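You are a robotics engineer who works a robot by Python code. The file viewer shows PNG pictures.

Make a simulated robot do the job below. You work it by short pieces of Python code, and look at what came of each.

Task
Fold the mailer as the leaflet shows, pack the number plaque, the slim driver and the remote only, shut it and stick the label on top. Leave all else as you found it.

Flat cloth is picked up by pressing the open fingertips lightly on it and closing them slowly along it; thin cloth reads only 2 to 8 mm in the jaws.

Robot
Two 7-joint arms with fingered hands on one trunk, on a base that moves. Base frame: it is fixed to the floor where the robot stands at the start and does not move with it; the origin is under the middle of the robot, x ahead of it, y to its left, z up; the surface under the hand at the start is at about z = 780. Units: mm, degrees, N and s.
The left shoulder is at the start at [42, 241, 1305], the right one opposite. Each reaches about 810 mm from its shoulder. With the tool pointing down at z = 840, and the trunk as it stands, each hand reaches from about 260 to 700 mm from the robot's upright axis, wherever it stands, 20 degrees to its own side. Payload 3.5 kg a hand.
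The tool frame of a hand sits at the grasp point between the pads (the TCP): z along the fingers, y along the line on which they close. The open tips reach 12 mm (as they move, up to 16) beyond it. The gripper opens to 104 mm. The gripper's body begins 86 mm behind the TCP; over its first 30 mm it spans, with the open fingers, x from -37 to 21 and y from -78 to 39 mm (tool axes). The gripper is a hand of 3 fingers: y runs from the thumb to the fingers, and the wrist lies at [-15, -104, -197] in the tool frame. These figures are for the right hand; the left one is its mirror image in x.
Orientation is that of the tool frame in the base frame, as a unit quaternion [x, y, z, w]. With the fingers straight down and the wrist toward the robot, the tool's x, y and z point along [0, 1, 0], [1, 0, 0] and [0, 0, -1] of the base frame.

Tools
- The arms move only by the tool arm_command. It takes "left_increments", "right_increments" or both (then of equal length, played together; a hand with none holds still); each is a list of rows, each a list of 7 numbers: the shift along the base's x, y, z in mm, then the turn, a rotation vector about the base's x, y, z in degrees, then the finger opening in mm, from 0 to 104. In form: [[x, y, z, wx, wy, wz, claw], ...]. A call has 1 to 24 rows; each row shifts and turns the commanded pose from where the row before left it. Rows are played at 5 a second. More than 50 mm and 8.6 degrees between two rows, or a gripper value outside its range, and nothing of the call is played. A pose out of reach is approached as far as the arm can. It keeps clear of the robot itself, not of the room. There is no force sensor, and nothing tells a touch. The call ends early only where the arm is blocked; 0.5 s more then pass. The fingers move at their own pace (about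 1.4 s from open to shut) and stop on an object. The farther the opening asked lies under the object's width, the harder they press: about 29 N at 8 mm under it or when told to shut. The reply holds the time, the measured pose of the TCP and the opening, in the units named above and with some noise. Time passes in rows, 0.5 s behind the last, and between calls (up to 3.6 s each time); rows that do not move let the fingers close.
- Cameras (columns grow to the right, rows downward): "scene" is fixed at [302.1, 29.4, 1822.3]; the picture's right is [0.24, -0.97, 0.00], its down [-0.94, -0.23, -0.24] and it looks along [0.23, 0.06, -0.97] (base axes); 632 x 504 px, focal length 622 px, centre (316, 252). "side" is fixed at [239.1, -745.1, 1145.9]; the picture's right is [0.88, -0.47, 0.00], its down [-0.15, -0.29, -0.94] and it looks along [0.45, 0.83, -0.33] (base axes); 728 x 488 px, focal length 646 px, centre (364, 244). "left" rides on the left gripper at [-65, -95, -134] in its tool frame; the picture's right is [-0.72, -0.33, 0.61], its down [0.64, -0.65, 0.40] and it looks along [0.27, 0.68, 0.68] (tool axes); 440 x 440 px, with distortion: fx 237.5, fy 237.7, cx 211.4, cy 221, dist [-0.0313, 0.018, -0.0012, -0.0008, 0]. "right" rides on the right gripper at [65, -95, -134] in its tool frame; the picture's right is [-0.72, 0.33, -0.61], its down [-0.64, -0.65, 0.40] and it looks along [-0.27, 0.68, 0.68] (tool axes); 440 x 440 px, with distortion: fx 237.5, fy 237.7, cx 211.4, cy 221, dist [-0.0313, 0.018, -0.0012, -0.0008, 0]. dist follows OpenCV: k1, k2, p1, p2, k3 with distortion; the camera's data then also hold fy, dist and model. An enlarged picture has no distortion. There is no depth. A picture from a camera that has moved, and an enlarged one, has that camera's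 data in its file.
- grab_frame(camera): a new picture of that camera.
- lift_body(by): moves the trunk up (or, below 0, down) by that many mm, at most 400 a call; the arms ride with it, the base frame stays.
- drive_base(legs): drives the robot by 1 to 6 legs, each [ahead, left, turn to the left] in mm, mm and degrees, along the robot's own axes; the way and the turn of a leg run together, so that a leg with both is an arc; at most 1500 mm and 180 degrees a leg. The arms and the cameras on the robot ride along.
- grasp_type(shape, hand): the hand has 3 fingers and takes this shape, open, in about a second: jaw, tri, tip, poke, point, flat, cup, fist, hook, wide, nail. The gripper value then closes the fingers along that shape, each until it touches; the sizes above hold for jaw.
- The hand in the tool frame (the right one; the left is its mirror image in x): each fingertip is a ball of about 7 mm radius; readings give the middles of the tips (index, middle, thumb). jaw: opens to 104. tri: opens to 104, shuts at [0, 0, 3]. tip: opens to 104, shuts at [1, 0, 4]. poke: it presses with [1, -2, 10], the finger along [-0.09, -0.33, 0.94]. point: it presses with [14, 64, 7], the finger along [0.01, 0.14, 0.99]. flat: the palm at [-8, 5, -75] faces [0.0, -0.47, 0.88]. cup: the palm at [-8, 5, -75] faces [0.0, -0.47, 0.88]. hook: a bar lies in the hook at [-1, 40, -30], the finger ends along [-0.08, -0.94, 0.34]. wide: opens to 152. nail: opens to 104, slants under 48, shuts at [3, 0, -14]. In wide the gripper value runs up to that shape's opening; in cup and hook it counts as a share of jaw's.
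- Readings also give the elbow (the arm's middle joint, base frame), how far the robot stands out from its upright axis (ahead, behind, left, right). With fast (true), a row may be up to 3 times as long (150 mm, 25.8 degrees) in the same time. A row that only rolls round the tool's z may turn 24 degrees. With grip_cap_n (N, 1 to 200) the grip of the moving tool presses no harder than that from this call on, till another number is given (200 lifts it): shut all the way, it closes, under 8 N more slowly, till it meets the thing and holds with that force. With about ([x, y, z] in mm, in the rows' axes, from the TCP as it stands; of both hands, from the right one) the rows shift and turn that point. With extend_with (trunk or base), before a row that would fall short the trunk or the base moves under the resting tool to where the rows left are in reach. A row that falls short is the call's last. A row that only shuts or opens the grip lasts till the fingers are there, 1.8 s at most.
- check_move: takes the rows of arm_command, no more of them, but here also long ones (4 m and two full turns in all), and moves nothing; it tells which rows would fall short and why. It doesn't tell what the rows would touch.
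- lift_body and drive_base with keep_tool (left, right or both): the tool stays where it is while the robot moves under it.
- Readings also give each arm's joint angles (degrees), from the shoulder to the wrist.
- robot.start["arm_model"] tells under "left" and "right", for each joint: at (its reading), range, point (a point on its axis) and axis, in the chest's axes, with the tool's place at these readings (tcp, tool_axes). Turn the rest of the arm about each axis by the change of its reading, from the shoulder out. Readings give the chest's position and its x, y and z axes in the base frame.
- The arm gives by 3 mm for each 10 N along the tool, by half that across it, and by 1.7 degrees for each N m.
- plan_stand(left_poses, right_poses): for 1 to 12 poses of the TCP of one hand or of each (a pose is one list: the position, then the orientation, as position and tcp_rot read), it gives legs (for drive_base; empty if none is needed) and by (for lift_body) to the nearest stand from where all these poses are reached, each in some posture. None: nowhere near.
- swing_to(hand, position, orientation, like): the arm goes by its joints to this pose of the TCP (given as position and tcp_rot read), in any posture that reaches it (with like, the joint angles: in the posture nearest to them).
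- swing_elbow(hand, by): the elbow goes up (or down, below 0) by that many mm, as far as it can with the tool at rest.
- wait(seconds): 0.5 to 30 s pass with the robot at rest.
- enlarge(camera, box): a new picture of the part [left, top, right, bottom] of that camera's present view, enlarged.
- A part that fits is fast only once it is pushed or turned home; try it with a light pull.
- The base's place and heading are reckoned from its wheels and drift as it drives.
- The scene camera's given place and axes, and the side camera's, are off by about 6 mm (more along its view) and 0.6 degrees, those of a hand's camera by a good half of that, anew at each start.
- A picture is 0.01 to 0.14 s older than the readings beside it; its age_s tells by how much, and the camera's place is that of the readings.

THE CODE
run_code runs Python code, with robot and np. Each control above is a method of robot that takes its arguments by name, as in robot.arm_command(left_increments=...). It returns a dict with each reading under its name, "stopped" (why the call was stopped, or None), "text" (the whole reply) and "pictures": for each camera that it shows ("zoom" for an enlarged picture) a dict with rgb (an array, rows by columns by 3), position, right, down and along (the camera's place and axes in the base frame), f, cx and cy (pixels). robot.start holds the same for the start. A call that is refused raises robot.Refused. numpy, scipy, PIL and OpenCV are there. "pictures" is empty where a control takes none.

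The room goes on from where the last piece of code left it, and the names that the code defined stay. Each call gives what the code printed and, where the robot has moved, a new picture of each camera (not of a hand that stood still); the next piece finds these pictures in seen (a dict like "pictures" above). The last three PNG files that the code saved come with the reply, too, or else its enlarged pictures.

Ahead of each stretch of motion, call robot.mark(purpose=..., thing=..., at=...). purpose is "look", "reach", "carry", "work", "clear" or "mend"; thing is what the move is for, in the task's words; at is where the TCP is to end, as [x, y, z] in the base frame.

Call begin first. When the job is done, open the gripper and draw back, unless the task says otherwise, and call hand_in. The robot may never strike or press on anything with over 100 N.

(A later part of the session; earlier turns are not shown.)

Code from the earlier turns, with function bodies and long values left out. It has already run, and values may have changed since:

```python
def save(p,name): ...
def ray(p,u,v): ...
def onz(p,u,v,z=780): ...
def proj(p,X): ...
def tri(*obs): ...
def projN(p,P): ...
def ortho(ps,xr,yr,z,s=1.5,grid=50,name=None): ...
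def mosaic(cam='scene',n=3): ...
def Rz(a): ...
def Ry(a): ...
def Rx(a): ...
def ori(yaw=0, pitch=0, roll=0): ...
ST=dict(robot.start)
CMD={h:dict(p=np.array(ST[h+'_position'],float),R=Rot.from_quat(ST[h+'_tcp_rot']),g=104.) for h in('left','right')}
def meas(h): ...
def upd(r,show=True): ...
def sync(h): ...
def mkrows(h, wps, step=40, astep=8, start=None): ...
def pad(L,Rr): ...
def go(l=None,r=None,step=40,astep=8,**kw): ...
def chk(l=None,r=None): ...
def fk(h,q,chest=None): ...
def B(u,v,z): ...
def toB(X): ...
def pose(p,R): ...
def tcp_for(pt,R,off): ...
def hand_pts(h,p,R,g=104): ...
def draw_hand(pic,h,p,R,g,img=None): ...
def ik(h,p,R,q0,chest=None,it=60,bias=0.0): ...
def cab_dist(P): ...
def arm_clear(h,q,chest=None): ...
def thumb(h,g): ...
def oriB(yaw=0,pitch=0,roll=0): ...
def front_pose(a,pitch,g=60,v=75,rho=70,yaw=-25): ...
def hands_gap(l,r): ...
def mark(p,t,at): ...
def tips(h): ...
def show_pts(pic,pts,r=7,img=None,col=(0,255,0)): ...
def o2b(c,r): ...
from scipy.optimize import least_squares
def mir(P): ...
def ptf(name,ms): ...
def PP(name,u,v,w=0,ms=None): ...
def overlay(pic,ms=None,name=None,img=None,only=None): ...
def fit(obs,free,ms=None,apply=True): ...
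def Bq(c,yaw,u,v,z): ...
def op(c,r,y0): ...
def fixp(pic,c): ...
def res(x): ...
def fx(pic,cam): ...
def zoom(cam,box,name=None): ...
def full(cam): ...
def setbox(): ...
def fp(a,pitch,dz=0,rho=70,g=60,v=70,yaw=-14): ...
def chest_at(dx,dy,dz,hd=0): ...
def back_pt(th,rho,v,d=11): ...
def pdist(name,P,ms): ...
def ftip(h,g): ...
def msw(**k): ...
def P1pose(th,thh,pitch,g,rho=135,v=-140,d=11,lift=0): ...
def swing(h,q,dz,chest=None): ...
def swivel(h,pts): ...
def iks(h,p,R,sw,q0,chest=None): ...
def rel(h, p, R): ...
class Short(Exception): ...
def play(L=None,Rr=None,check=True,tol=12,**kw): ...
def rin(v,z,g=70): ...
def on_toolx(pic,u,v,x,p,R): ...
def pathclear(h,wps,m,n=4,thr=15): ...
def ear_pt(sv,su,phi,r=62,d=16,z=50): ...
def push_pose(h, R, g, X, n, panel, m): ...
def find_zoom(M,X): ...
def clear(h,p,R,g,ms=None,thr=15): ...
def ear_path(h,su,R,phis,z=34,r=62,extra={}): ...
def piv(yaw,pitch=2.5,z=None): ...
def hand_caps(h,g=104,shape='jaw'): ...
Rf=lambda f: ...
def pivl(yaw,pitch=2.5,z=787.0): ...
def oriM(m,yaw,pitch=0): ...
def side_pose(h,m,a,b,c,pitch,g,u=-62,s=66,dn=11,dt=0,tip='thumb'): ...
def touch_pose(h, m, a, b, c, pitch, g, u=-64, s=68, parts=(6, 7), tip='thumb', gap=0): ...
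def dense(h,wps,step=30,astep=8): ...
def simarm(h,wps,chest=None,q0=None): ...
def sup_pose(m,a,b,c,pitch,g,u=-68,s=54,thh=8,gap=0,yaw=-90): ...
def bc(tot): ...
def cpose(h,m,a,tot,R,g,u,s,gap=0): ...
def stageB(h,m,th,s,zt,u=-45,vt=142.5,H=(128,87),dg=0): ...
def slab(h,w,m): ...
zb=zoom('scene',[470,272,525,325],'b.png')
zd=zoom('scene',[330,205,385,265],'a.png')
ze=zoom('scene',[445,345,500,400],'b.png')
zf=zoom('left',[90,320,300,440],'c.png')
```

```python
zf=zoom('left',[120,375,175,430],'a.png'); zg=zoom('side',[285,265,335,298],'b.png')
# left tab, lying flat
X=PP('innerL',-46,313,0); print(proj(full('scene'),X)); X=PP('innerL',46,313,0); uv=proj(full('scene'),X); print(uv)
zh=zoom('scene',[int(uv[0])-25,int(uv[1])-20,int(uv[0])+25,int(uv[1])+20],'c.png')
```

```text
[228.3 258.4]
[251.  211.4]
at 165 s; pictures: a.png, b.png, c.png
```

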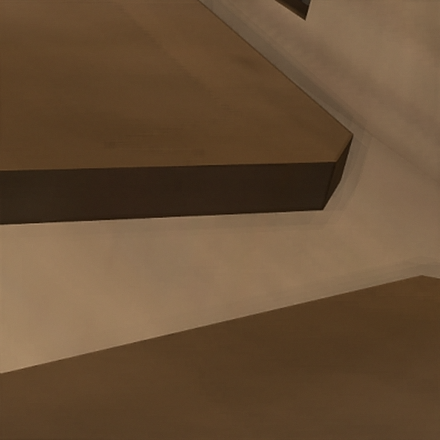

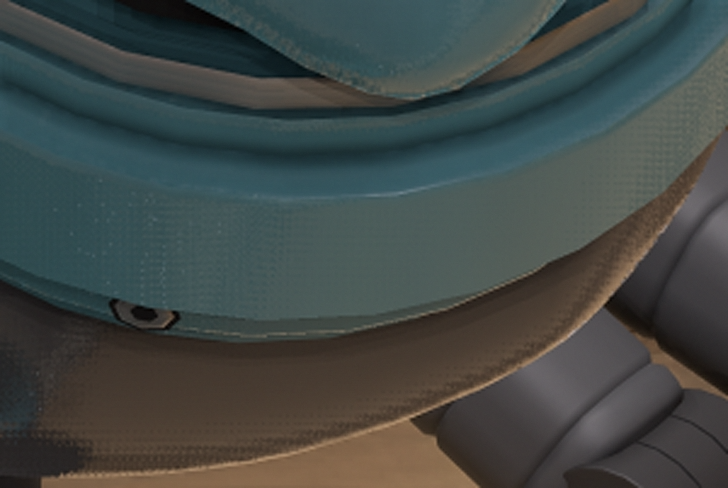

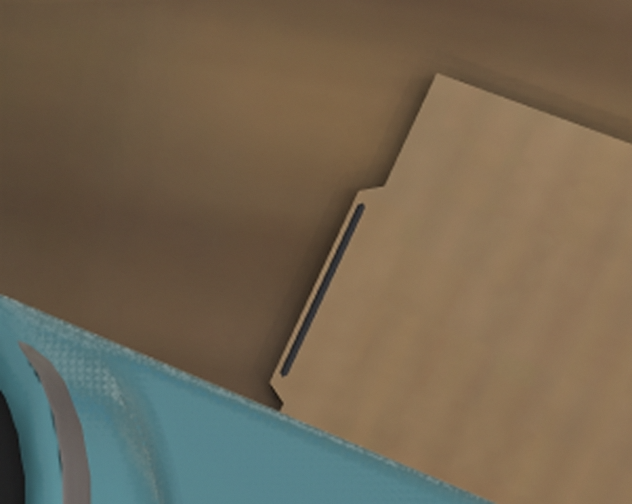

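```python
zf=zoom('left',[125,340,185,400],'a.png'); zg=zoom('left',[215,385,290,440],'b.png')
```

```text
at 165 s; pictures: a.png, b.png
```

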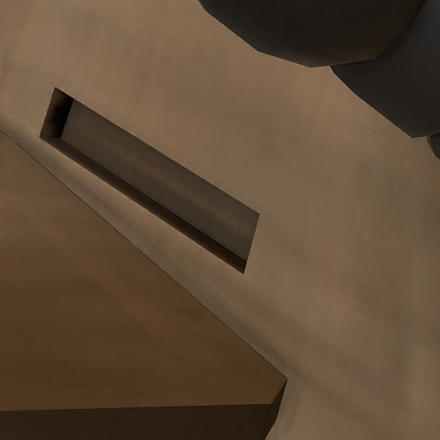

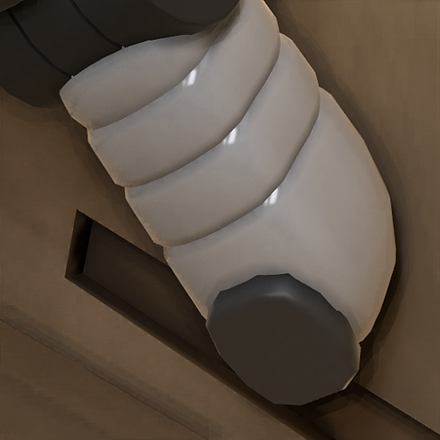

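```python
mark('work','mailer: right inner wall tabs',B(-50,-134,27))
r=go(r=[(B(-49,-134.5,42),oriB(90,-1),32,3),(B(-47,-134.5,27),oriB(90,1),32,3)],tol=16)
r=go(r=[(None,None,0)],tol=16)
print([np.round(toB(x)) for x in tips('right')],ST['right_fingertips'])
za=zoom('left',[190,55,255,115],'a.png'); zb=zoom('scene',[470,272,525,325],'b.png'); zc=zoom('left',[280,25,360,85],'c.png')
```

```text
left t 167.0 [511.5 -37.9 772.8] err [ 1.3 -6.3 11.8] rot [-1.  -1.   0.3] g 151.2 q [  60    7 -126   72    6  -22   78]
right t 167.0 [ 429.8 -209.5  806.3] err [ 0.1 -1.1 -0.7] rot [-0.1 -0.1 -0.4] g 30.9 q [ 38  57 -91  97  92 -22 -61]
left t 168.5 [511.7 -37.8 772.7] err [ 1.5 -6.2 11.7] rot [-1.  -1.   0.4] g 151.2 q [  60    7 -126   72    6  -22   79]
right t 168.5 [ 429.8 -210.8  806.4] err [ 0.1 -2.4 -0.6] rot [-0.1 -0.1 -0.4] g 10.8 q [ 38  57 -91  97  92 -22 -62]
[array([ -53., -123.,   23.]), array([ -35., -122.,   22.]), array([ -46., -148.,   23.])] [[6.3, 13.8, 3.8], [-11.4, 15.1, 4.4], [-0.2, -10.9, 3.5]]
at 169 s; pictures: scene, right, side, a.png, b.png, c.png
```

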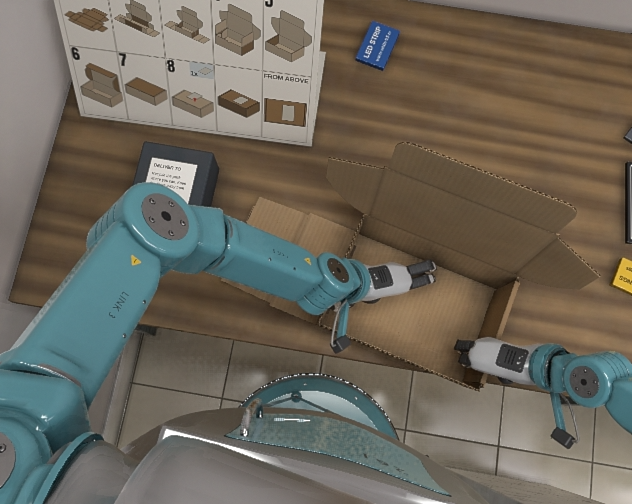

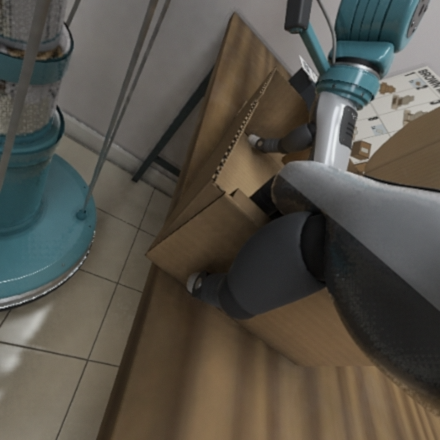

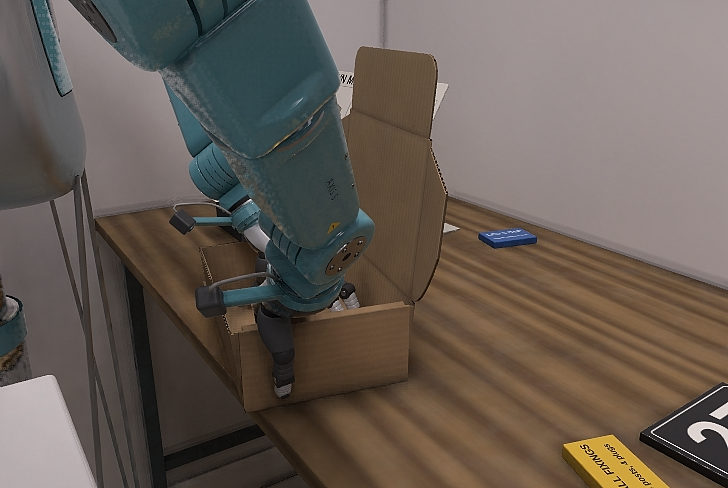

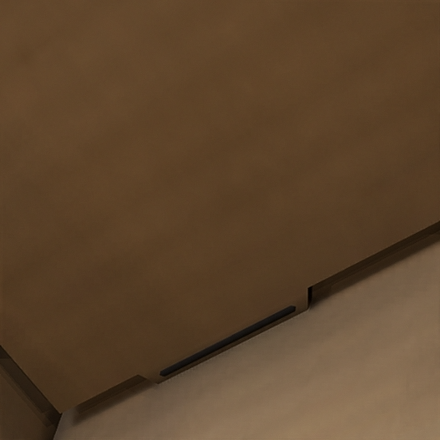

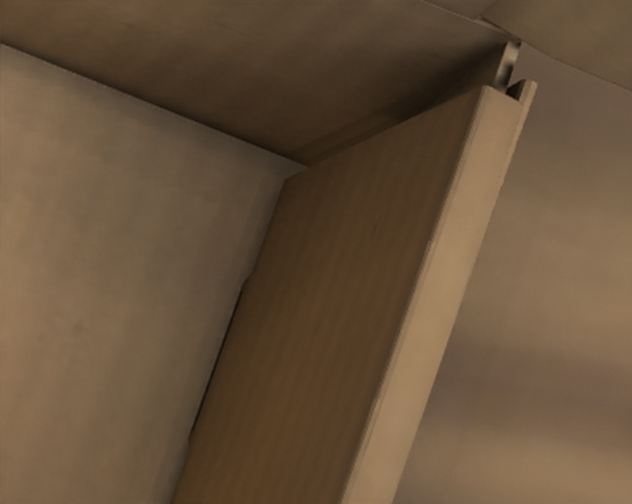

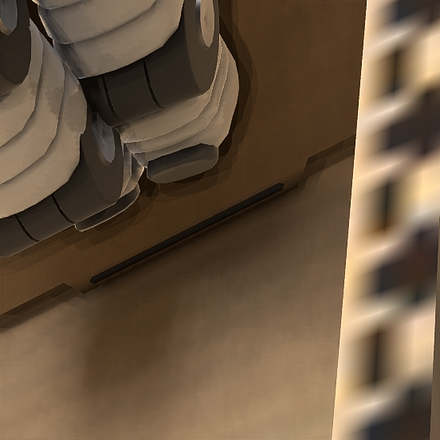

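```python
r=go(r=[(B(-47,-141,28),oriB(90,4),0,5)],tol=16)
print([np.round(toB(x)) for x in tips('right')],ST['right_fingertips'])
za=zoom('left',[190,55,255,115],'a.png'); zb=zoom('scene',[470,272,525,325],'b.png'); zc=zoom('left',[280,25,360,85],'c.png')
```

```text
left t 170.3 [511.9 -37.9 772.7] err [ 1.7 -6.3 11.7] rot [-1.  -1.   0.4] g 151.2 q [  60    7 -126   72    6  -22   79]
right t 170.3 [ 428.1 -213.   806.3] err [-0.6  1.9 -1.7] rot [ 0.3 -0.4 -0.3] g 8.4 q [ 34  57 -86  95 104 -22 -77]
[array([ -51., -124.,   24.]), array([ -38., -125.,   24.]), array([ -49., -149.,   24.])] [[3.7, 14.5, 3.9], [-10.0, 14.4, 3.3], [0.7, -9.7, 1.3]]
at 170 s; pictures: scene, right, side, a.png, b.png, c.png
```

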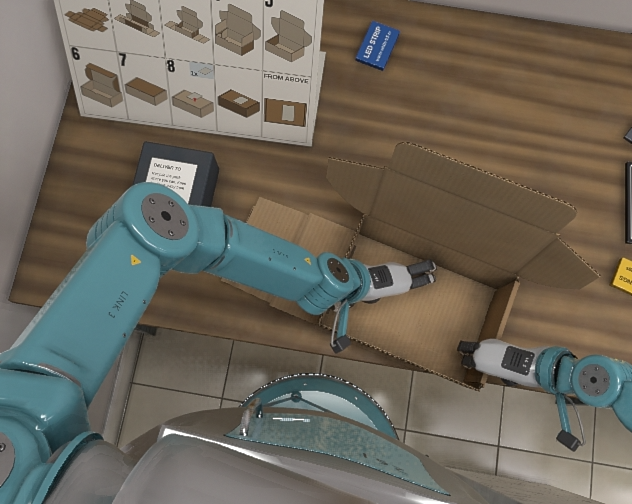

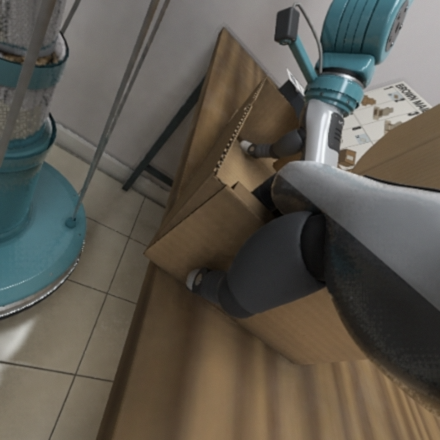

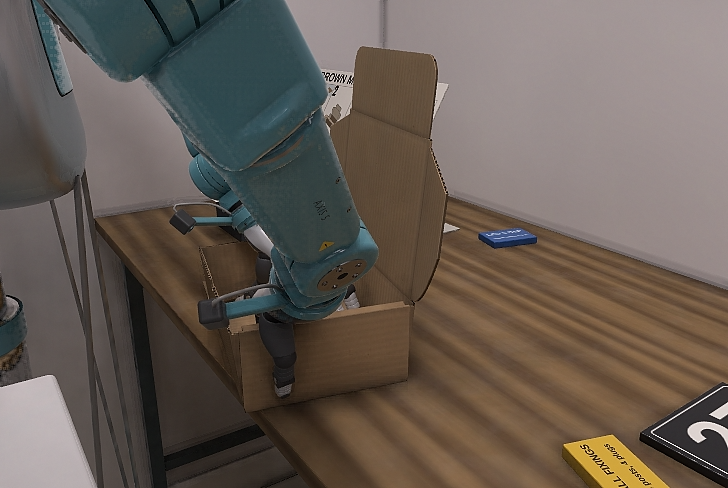

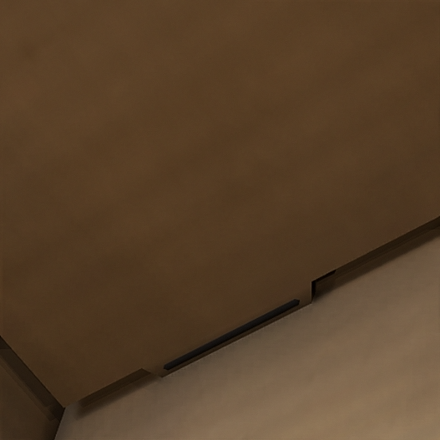

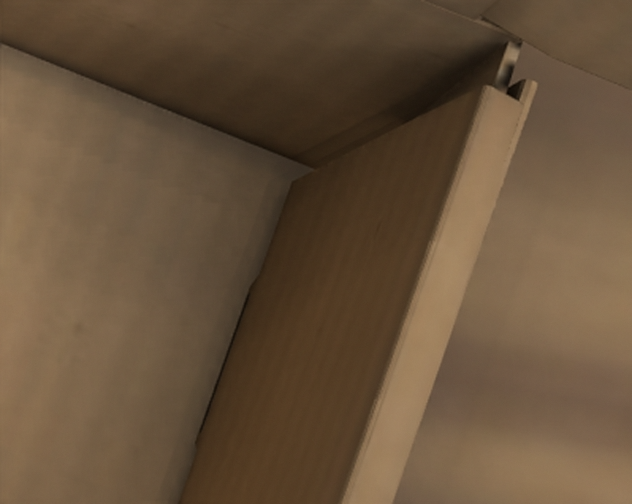

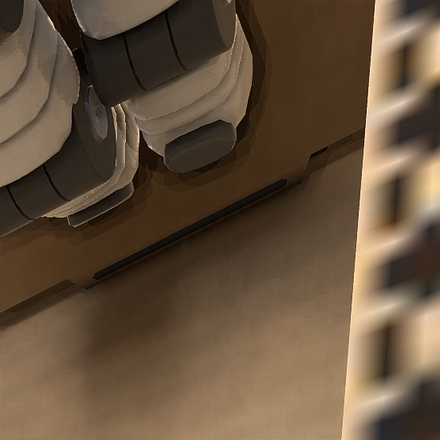

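```python
r=go(r=[(B(-47,-145,28.5),oriB(90,6),0,4)],tol=16)
print([np.round(toB(x)) for x in tips('right')],ST['right_fingertips'])
za=zoom('left',[190,55,255,115],'a.png'); zb=zoom('scene',[470,272,525,325],'b.png'); zc=zoom('left',[280,25,360,85],'c.png')
```

```text
left t 171.6 [512.5 -38.9 774.5] err [ 2.3 -7.3 13.5] rot [-1.2 -0.9  0.4] g 150.9 q [  60    7 -126   72    6  -22   79]
right t 171.6 [ 429.9 -215.8  805.3] err [ 1.9  3.  -3.2] rot [ 0.6  0.  -0.4] g 9.2 q [ 30  58 -82  93 111 -24 -85]
[array([ -49., -127.,   23.]), array([ -35., -127.,   24.]), array([ -44., -149.,   24.])] [[3.7, 14.5, 3.9], [-10.9, 14.9, 3.4], [-1.6, -7.7, 0.9]]
at 172 s; pictures: scene, right, side, a.png, b.png, c.png
```

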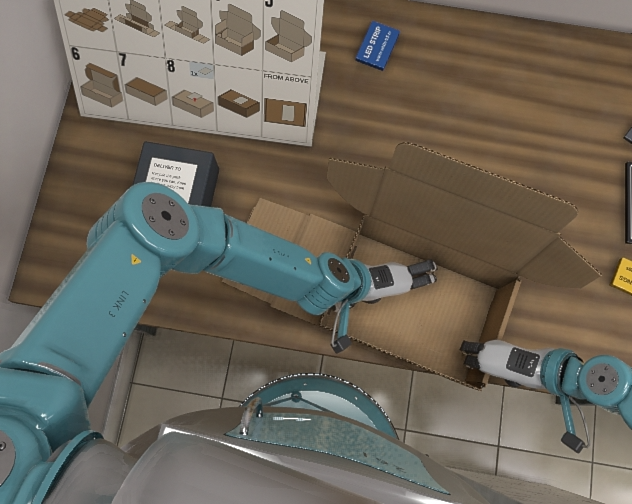

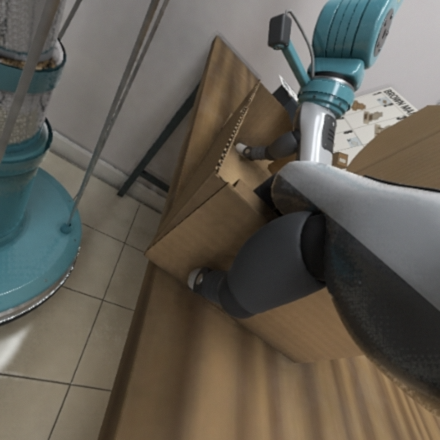

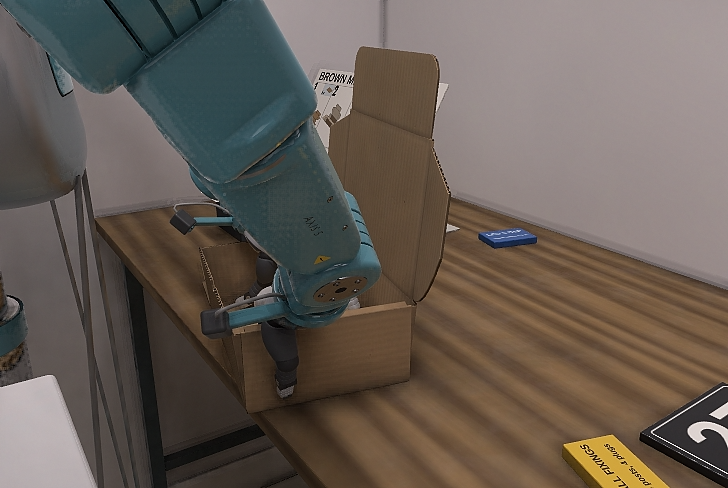

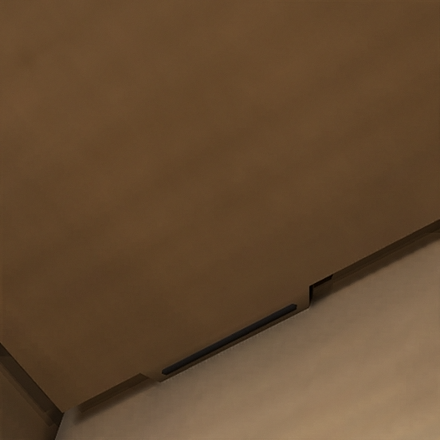

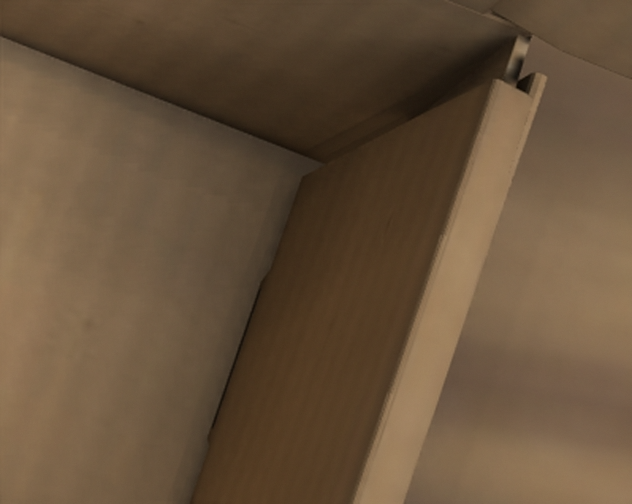

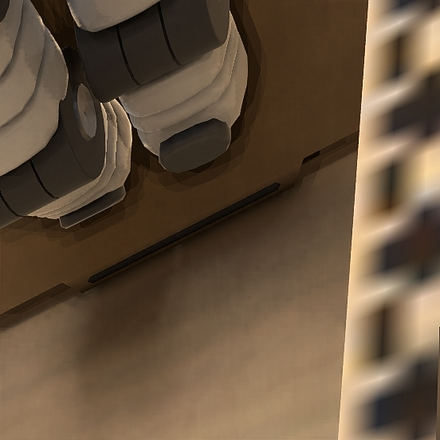

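```python
print([np.round(toB(x),1) for x in tips('left')])
r=go(l=[(CMD['left']['p']+[0,1.5,-4],None,152,2)],r=[(B(-46,-145,25.5),oriB(90,6),0,2),(B(-46,-149.5,25.5),oriB(90,6),0,4)],tol=22)
print([np.round(toB(x)) for x in tips('right')],ST['right_fingertips'])
za=zoom('left',[190,55,255,115],'a.png'); zb=zoom('scene',[470,272,525,325],'b.png'); zc=zoom('left',[280,25,360,85],'c.png')
```

```text
[array([ 58.4, -18.2,  10.8]), array([72.4, -8.2,  9.7]), array([-49.6, 108.8,   8.9])]
left t 173.3 [513.1 -39.3 774.1] err [ 2.9 -9.2 17.1] rot [-0.8 -0.8  0.4] g 152.0 q [  59    7 -124   71    8  -22   75]
right t 173.3 [ 431.1 -216.6  806. ] err [2.8 6.8 0.5] rot [ 0.8 -0.1 -0.4] g 9.3 q [ 30  57 -80  92 113 -25 -87]
[array([ -51., -126.,   23.]), array([ -34., -127.,   24.]), array([ -44., -147.,   25.])] [[7.2, 15.5, 4.9], [-10.2, 15.4, 3.4], [-0.2, -5.1, 0.9]]
at 173 s; pictures: scene, side, a.png, b.png, c.png
```

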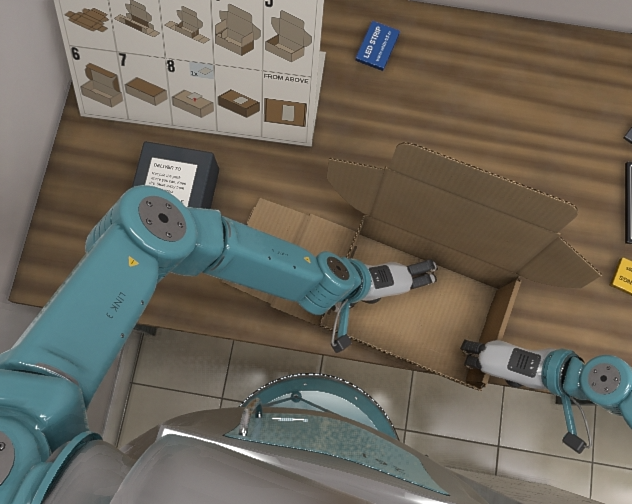

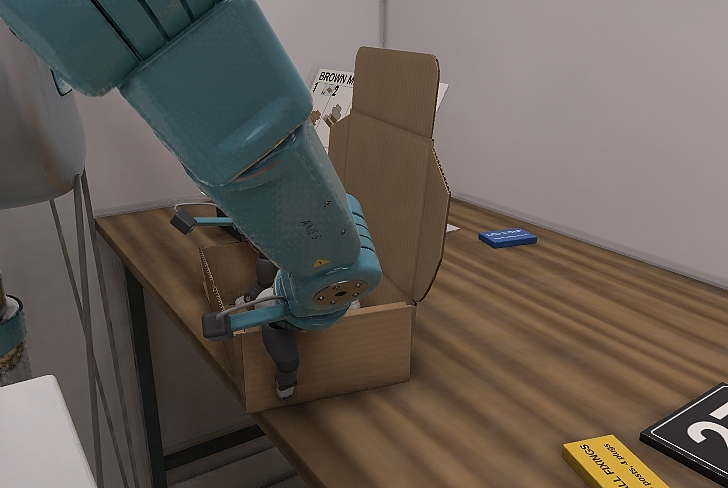

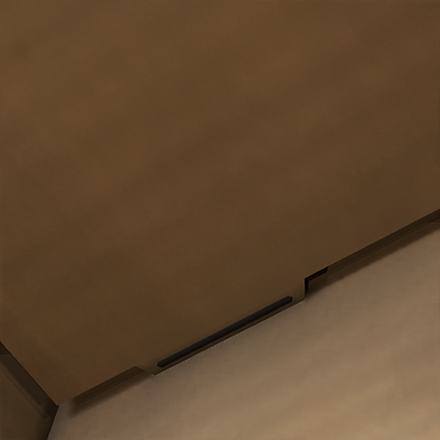

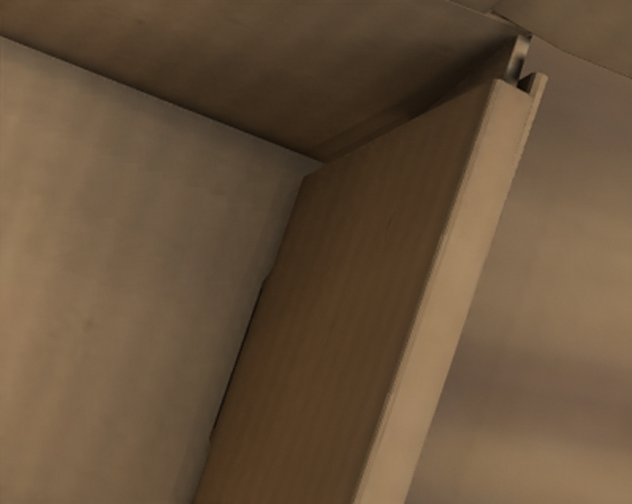

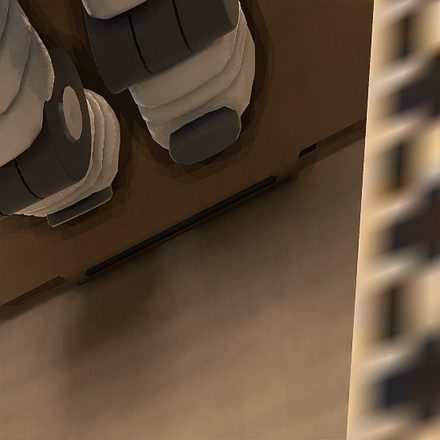

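```python
r=go(l=[(None,None,152,2),(CMD['left']['p']+[0,-3,8],None,152,2)],r=[(B(-45,-140.5,26),oriB(90,5),0,3)],tol=22)
print([np.round(toB(x)) for x in tips('right')],ST['right_fingertips'])
za=zoom('left',[190,55,255,115],'a.png'); zb=zoom('scene',[205,0,325,75],'b.png'); zc=zoom('scene',[470,272,525,325],'c.png')
```

```text
left t 174.6 [511.6 -39.7 774.5] err [ 1.4 -6.6  9.5] rot [-1.  -0.9  0.3] g 151.5 q [  58    8 -122   72    9  -22   71]
right t 174.6 [ 432.  -215.2  804.9] err [ 1.3 -0.5 -1.1] rot [ 0.5 -0.3 -0.9] g 8.9 q [ 31  57 -83  94 109 -23 -82]
[array([ -52., -126.,   21.]), array([ -33., -125.,   23.]), array([ -45., -149.,   22.])] [[8.8, 14.1, 5.3], [-10.1, 15.5, 3.9], [1.0, -8.0, 1.8]]
at 175 s; pictures: scene, side, a.png, b.png, c.png
```

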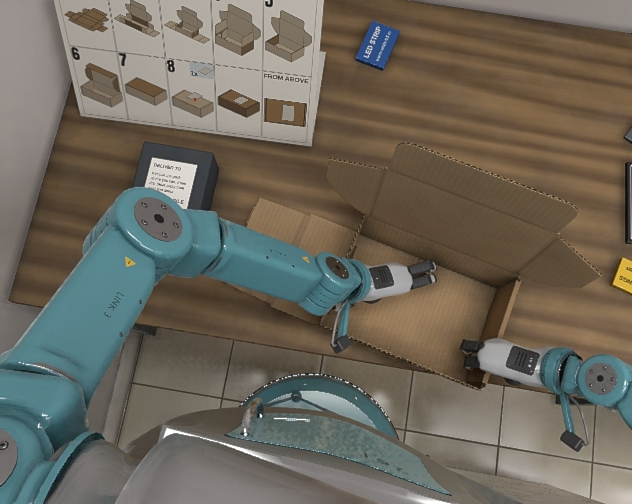

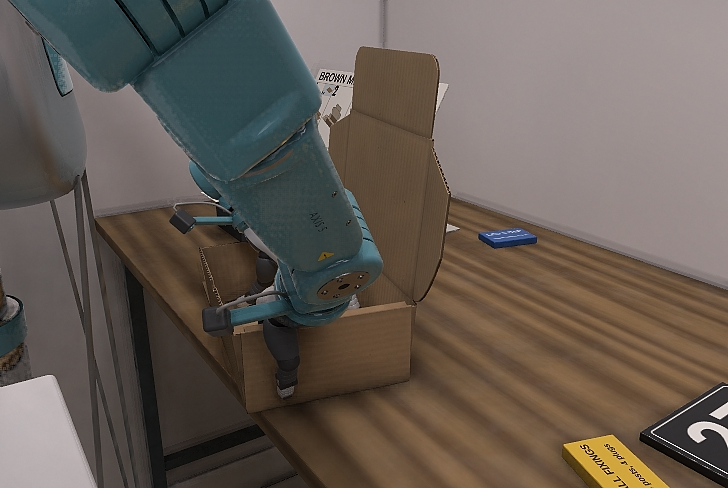

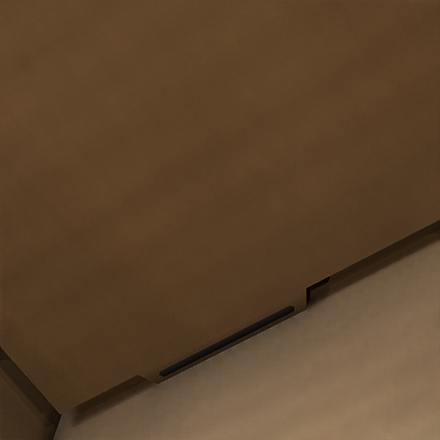

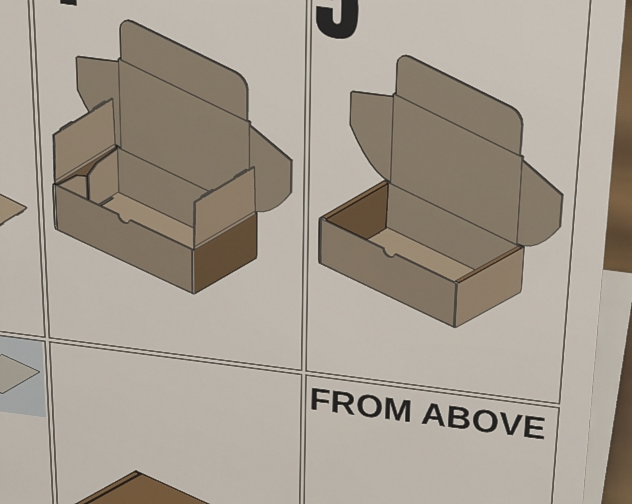

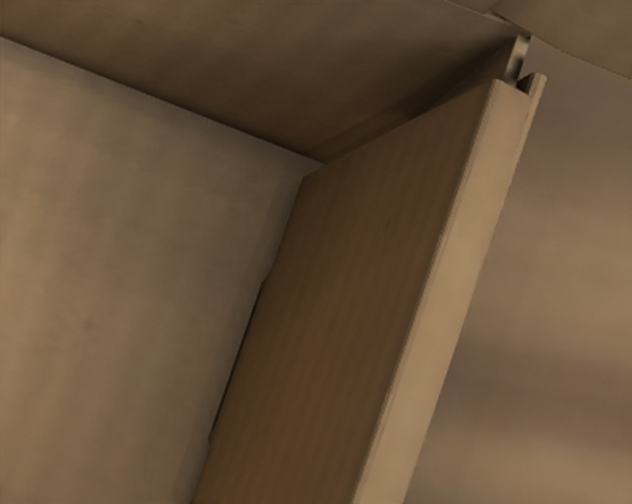

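```python
r=go(r=[(B(-45,-139,26),None,40)],tol=22)
print([np.round(toB(x)) for x in tips('right')],ST['right_fingertips'],ST['left_fingertips'])
za=zoom('left',[190,55,255,115],'a.png'); zb=zoom('left',[130,0,400,160],'b.png'); zc=zoom('scene',[470,272,525,325],'c.png')
```

```text
left t 175.4 [512.7 -39.9 775.3] err [ 2.5 -6.8 10.3] rot [-1.  -1.   0.3] g 151.5 q [  58    8 -122   72    9  -22   71]
right t 175.4 [ 430.1 -216.6  805.5] err [-0.9 -3.4 -0.5] rot [ 0.4 -0.2 -0.6] g 16.4 q [ 32  57 -83  93 108 -23 -81]
[array([ -54., -122.,   23.]), array([ -35., -123.,   24.]), array([ -46., -154.,   23.])] [[8.8, 19.6, 4.3], [-10.1, 19.8, 3.2], [0.4, -11.2, 1.5]] [[-6.2, 82.8, -15.3], [11.3, 82.6, -12.8], [0.5, -83.8, -16.3]]
at 176 s; pictures: scene, right, side, a.png, b.png, c.png
```

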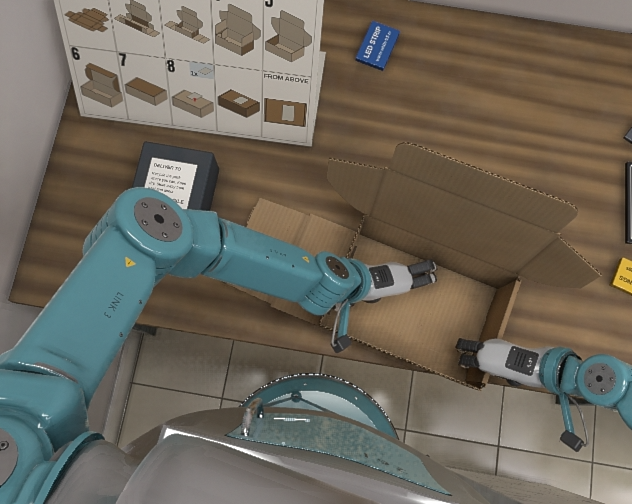

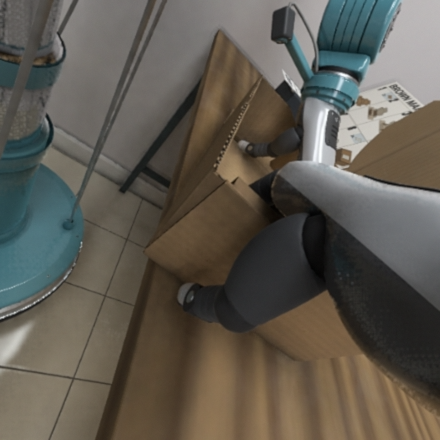

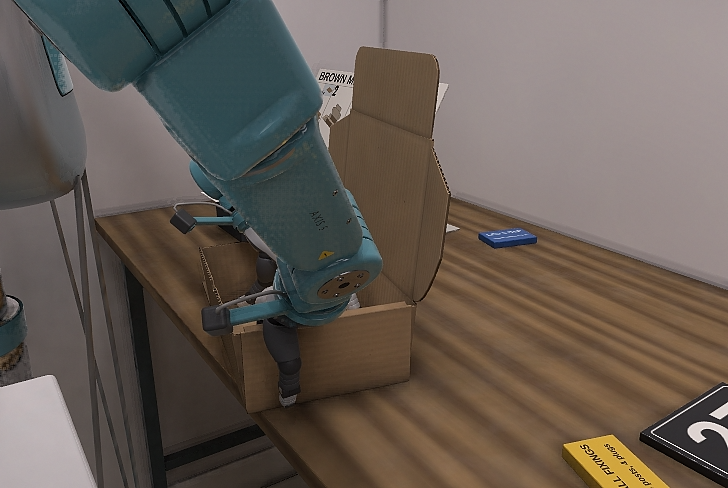

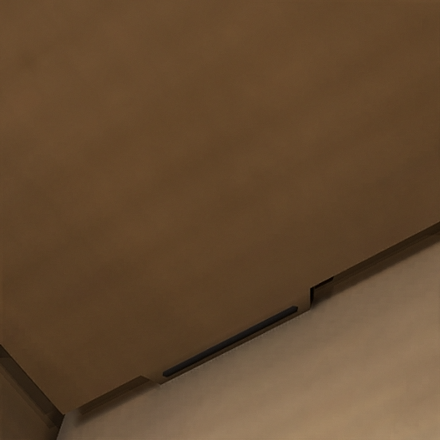

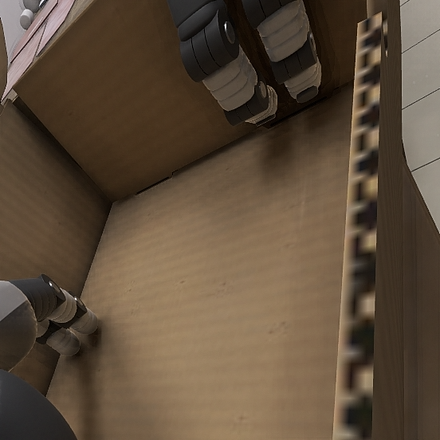

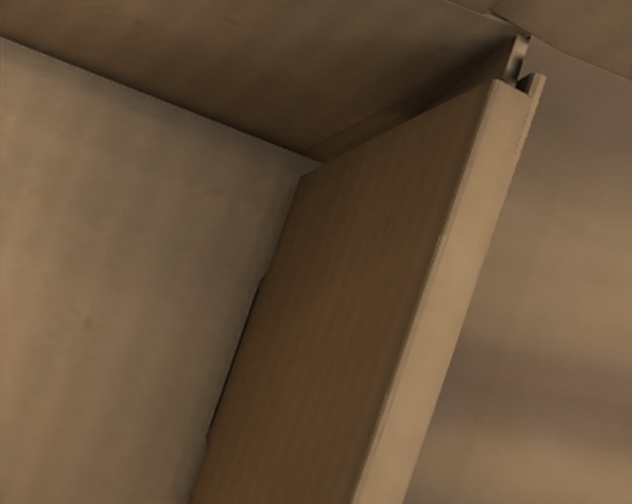

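```python
zh=zoom('side',[225,315,265,345]); zi=zoom('side',[385,288,425,318])
def solve_strip(pairs):
    def res(x):
        r=[]
        for pic,a,b,sg,u0 in pairs:
            A=onz(pic,*a,868); d=Rz(-10).apply([-sg*x[0],x[1],x[2]]); r+=list(proj(pic,A+d)-np.array(b))
        return r
    s=least_squares(res,[4,6,1]); print(np.round(s.x,2),np.round(s.fun,1))
solve_strip([(zh,(258,270),(308,182),-1,0),(zi,(430,275),(330,216),1,0)])
z149=zoom('side',[220,305,300,345])
A=onz(z149,135,286,868)
for du in (4.0,4.5,5):
    s=least_squares(lambda x:proj(z149,A+Rz(-9.3).apply([du,x[0],x[1]]))-[165,235],[6,1]); print(du,np.round(s.x,2))
zr=zoom('right',[195,150,265,220],'a.png'); save(zi,'b.png'); zl=zoom('left',[110,30,190,110],'c.png')
```

```text
[4.1 7.4 1.6] [ 0.   0.4 -0.1 -0.4]
4.0 [4.2 3.3]
4.5 [8.5 1.3]
5 [12.7 -0.8]
at 176 s; pictures: a.png, b.png, c.png
```

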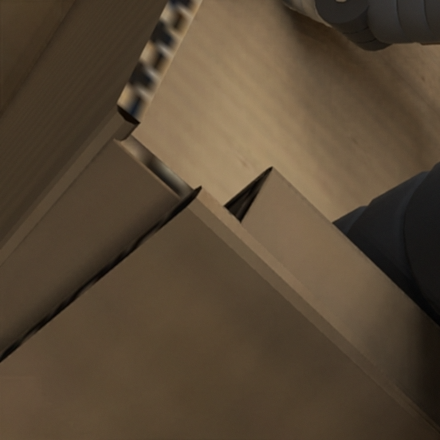

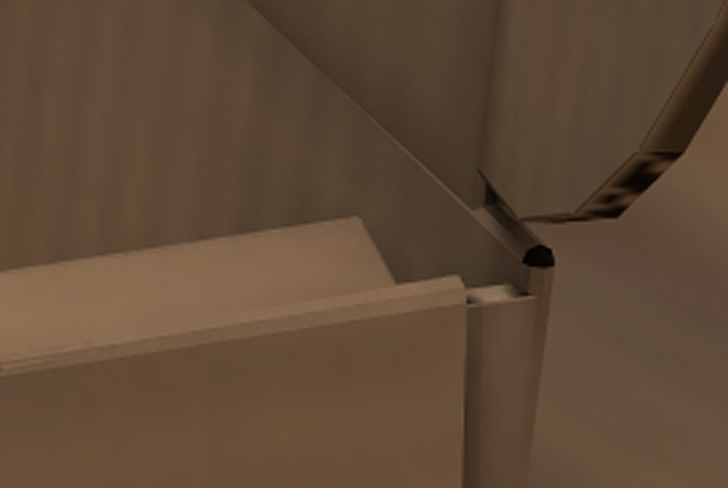

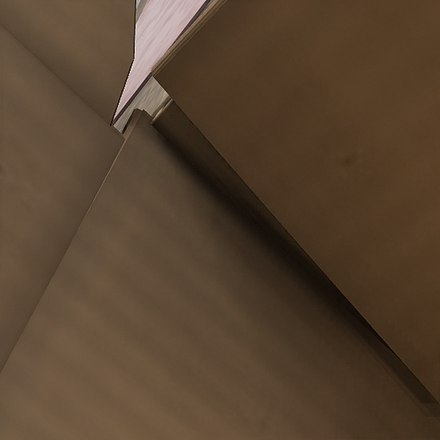

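```python
r=go(r=[(B(-44,-137,27),oriB(90,-9),40,3)],tol=22)
r=go(r=[(None,None,0)],tol=22)
print([np.round(toB(x)) for x in tips('right')],ST['right_fingertips'])
za=zoom('left',[190,55,255,115],'a.png'); zc=zoom('scene',[470,272,525,325],'c.png')
```

```text
left t 176.7 [512.5 -38.6 774.9] err [ 2.3 -5.5  9.9] rot [-0.9 -1.   0. ] g 151.9 q [  58    8 -122   72    9  -22   71]
right t 176.7 [ 433.1 -214.4  805.9] err [ 0.8 -3.  -1.1] rot [ 0.  -0.1 -0.4] g 39.4 q [ 44  54 -96 100  65 -29 -32]
left t 178.8 [512.  -38.4 774.9] err [ 1.8 -5.3  9.9] rot [-0.9 -1.   0. ] g 151.8 q [  58    8 -122   72    9  -22   71]
right t 178.8 [ 430.5 -213.4  806.2] err [-1.8 -2.  -0.8] rot [ 0.2 -0.2 -0.3] g 10.3 q [ 44  54 -96 100  66 -29 -33]
[array([ -50., -127.,   21.]), array([ -35., -126.,   21.]), array([ -45., -149.,   25.])] [[4.2, 12.7, 3.3], [-10.7, 14.0, 3.3], [-0.2, -9.3, 2.3]]
at 179 s; pictures: scene, right, side, a.png, c.png
```

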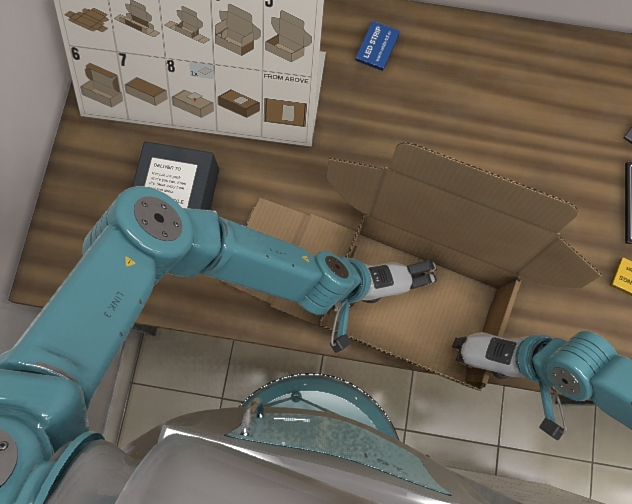

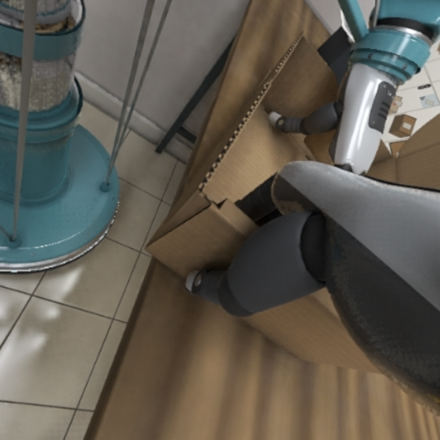

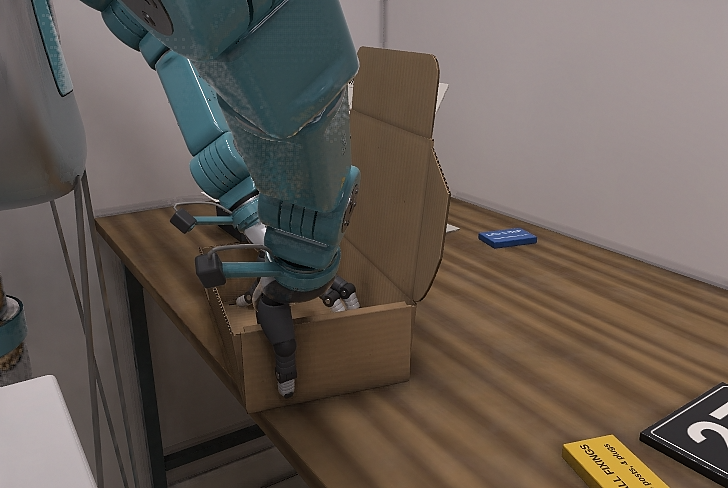

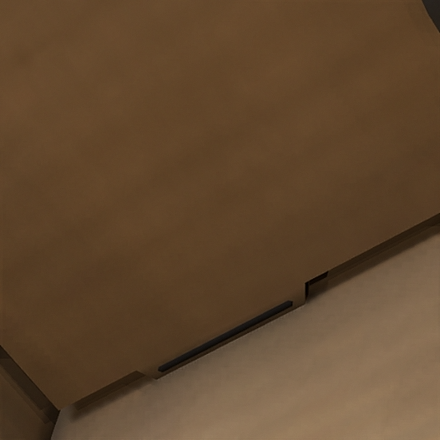

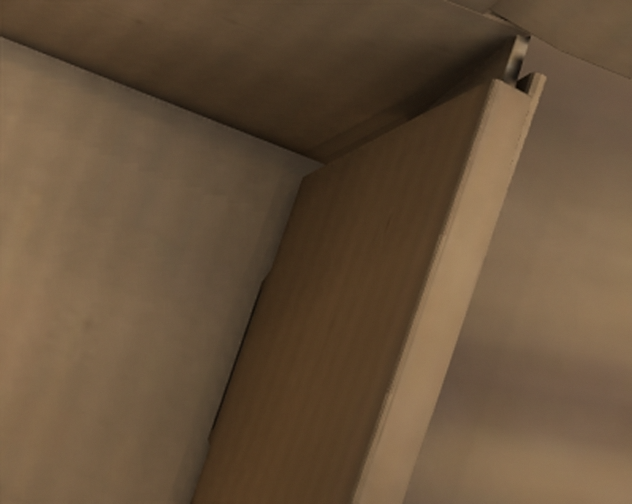

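```python
r=go(r=[(B(-44,-138.5,27.5),oriB(90,0),0,3),(B(-44,-140,28),oriB(90,10),0,4)],tol=22)
print([np.round(toB(x)) for x in tips('right')],ST['right_fingertips'])
za=zoom('left',[190,55,255,115],'a.png'); zc=zoom('scene',[470,272,525,325],'c.png'); zi=zoom('side',[385,288,425,318],'b.png')
```

```text
left t 180.7 [512.1 -38.2 775. ] err [ 1.9 -5.1 10. ] rot [-0.8 -1.  -0.1] g 151.7 q [  58    8 -122   72   10  -22   71]
right t 180.7 [ 432.4 -216.5  804.9] err [ 0.6 -2.2 -3.1] rot [-0.3 -0.1 -0.3] g 8.7 q [ 28  57 -78  90 122 -26 -97]
[array([ -47., -129.,   24.]), array([ -32., -128.,   23.]), array([ -43., -147.,   23.])] [[4.2, 12.7, 3.3], [-11.3, 13.7, 4.1], [0.0, -5.2, 1.5]]
at 181 s; pictures: scene, right, side, a.png, c.png, b.png
```

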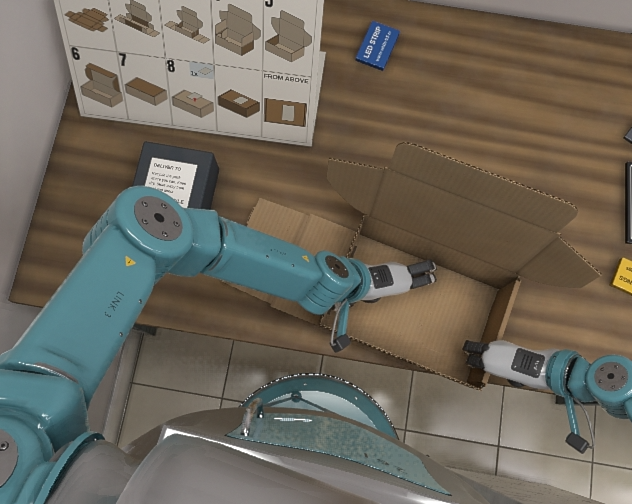

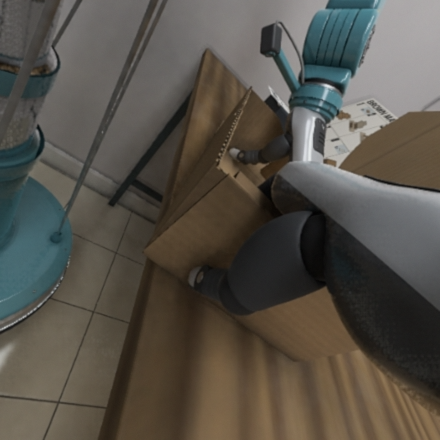

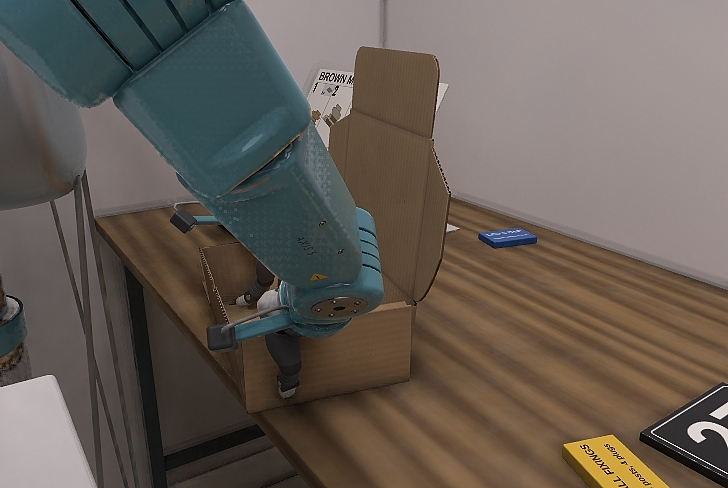

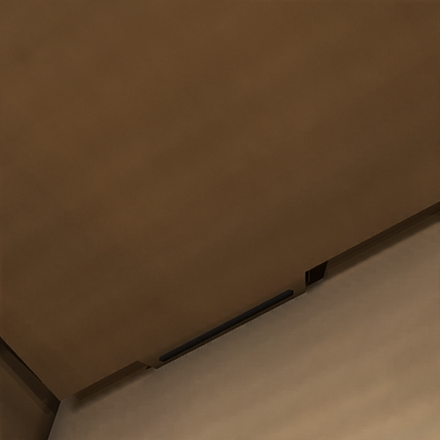

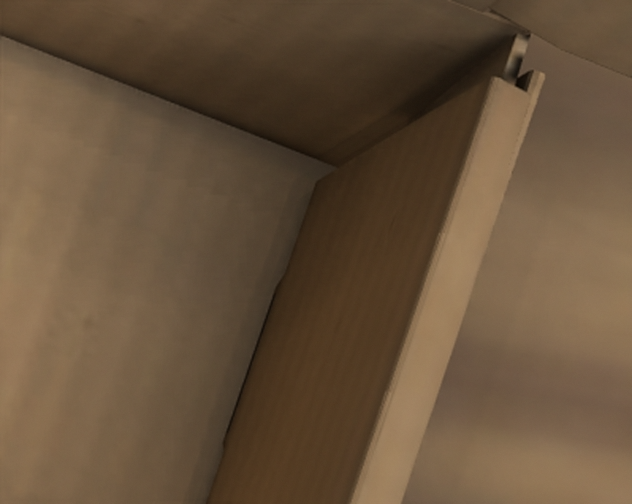

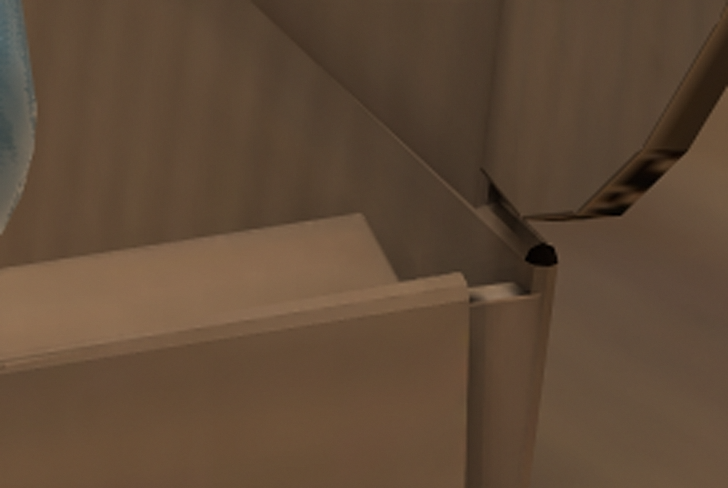

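```python
r=go(r=[(B(-44,-143.5,28),oriB(90,13),0,4)],tol=22)
print([np.round(toB(x)) for x in tips('right')],ST['right_fingertips'])
za=zoom('left',[190,55,255,115],'a.png'); zc=zoom('scene',[470,272,525,325],'c.png'); zi=zoom('side',[385,288,425,318],'b.png')
```

```text
left t 181.8 [512.4 -38.2 774.9] err [ 2.2 -5.1  9.9] rot [-0.8 -0.7  0.1] g 151.8 q [  58    8 -122   72   10  -22   71]
right t 181.8 [ 432.6 -218.3  804.2] err [ 1.4 -0.5 -3.8] rot [-0.7 -0.   0. ] g 8.8 q [  24   57  -73   88  127  -30 -104]
[array([ -45., -130.,   23.]), array([ -31., -130.,   24.]), array([ -42., -150.,   21.])] [[2.9, 13.7, 3.8], [-11.7, 13.7, 3.7], [-1.0, -6.3, 1.4]]
at 182 s; pictures: scene, side, a.png, c.png, b.png
```

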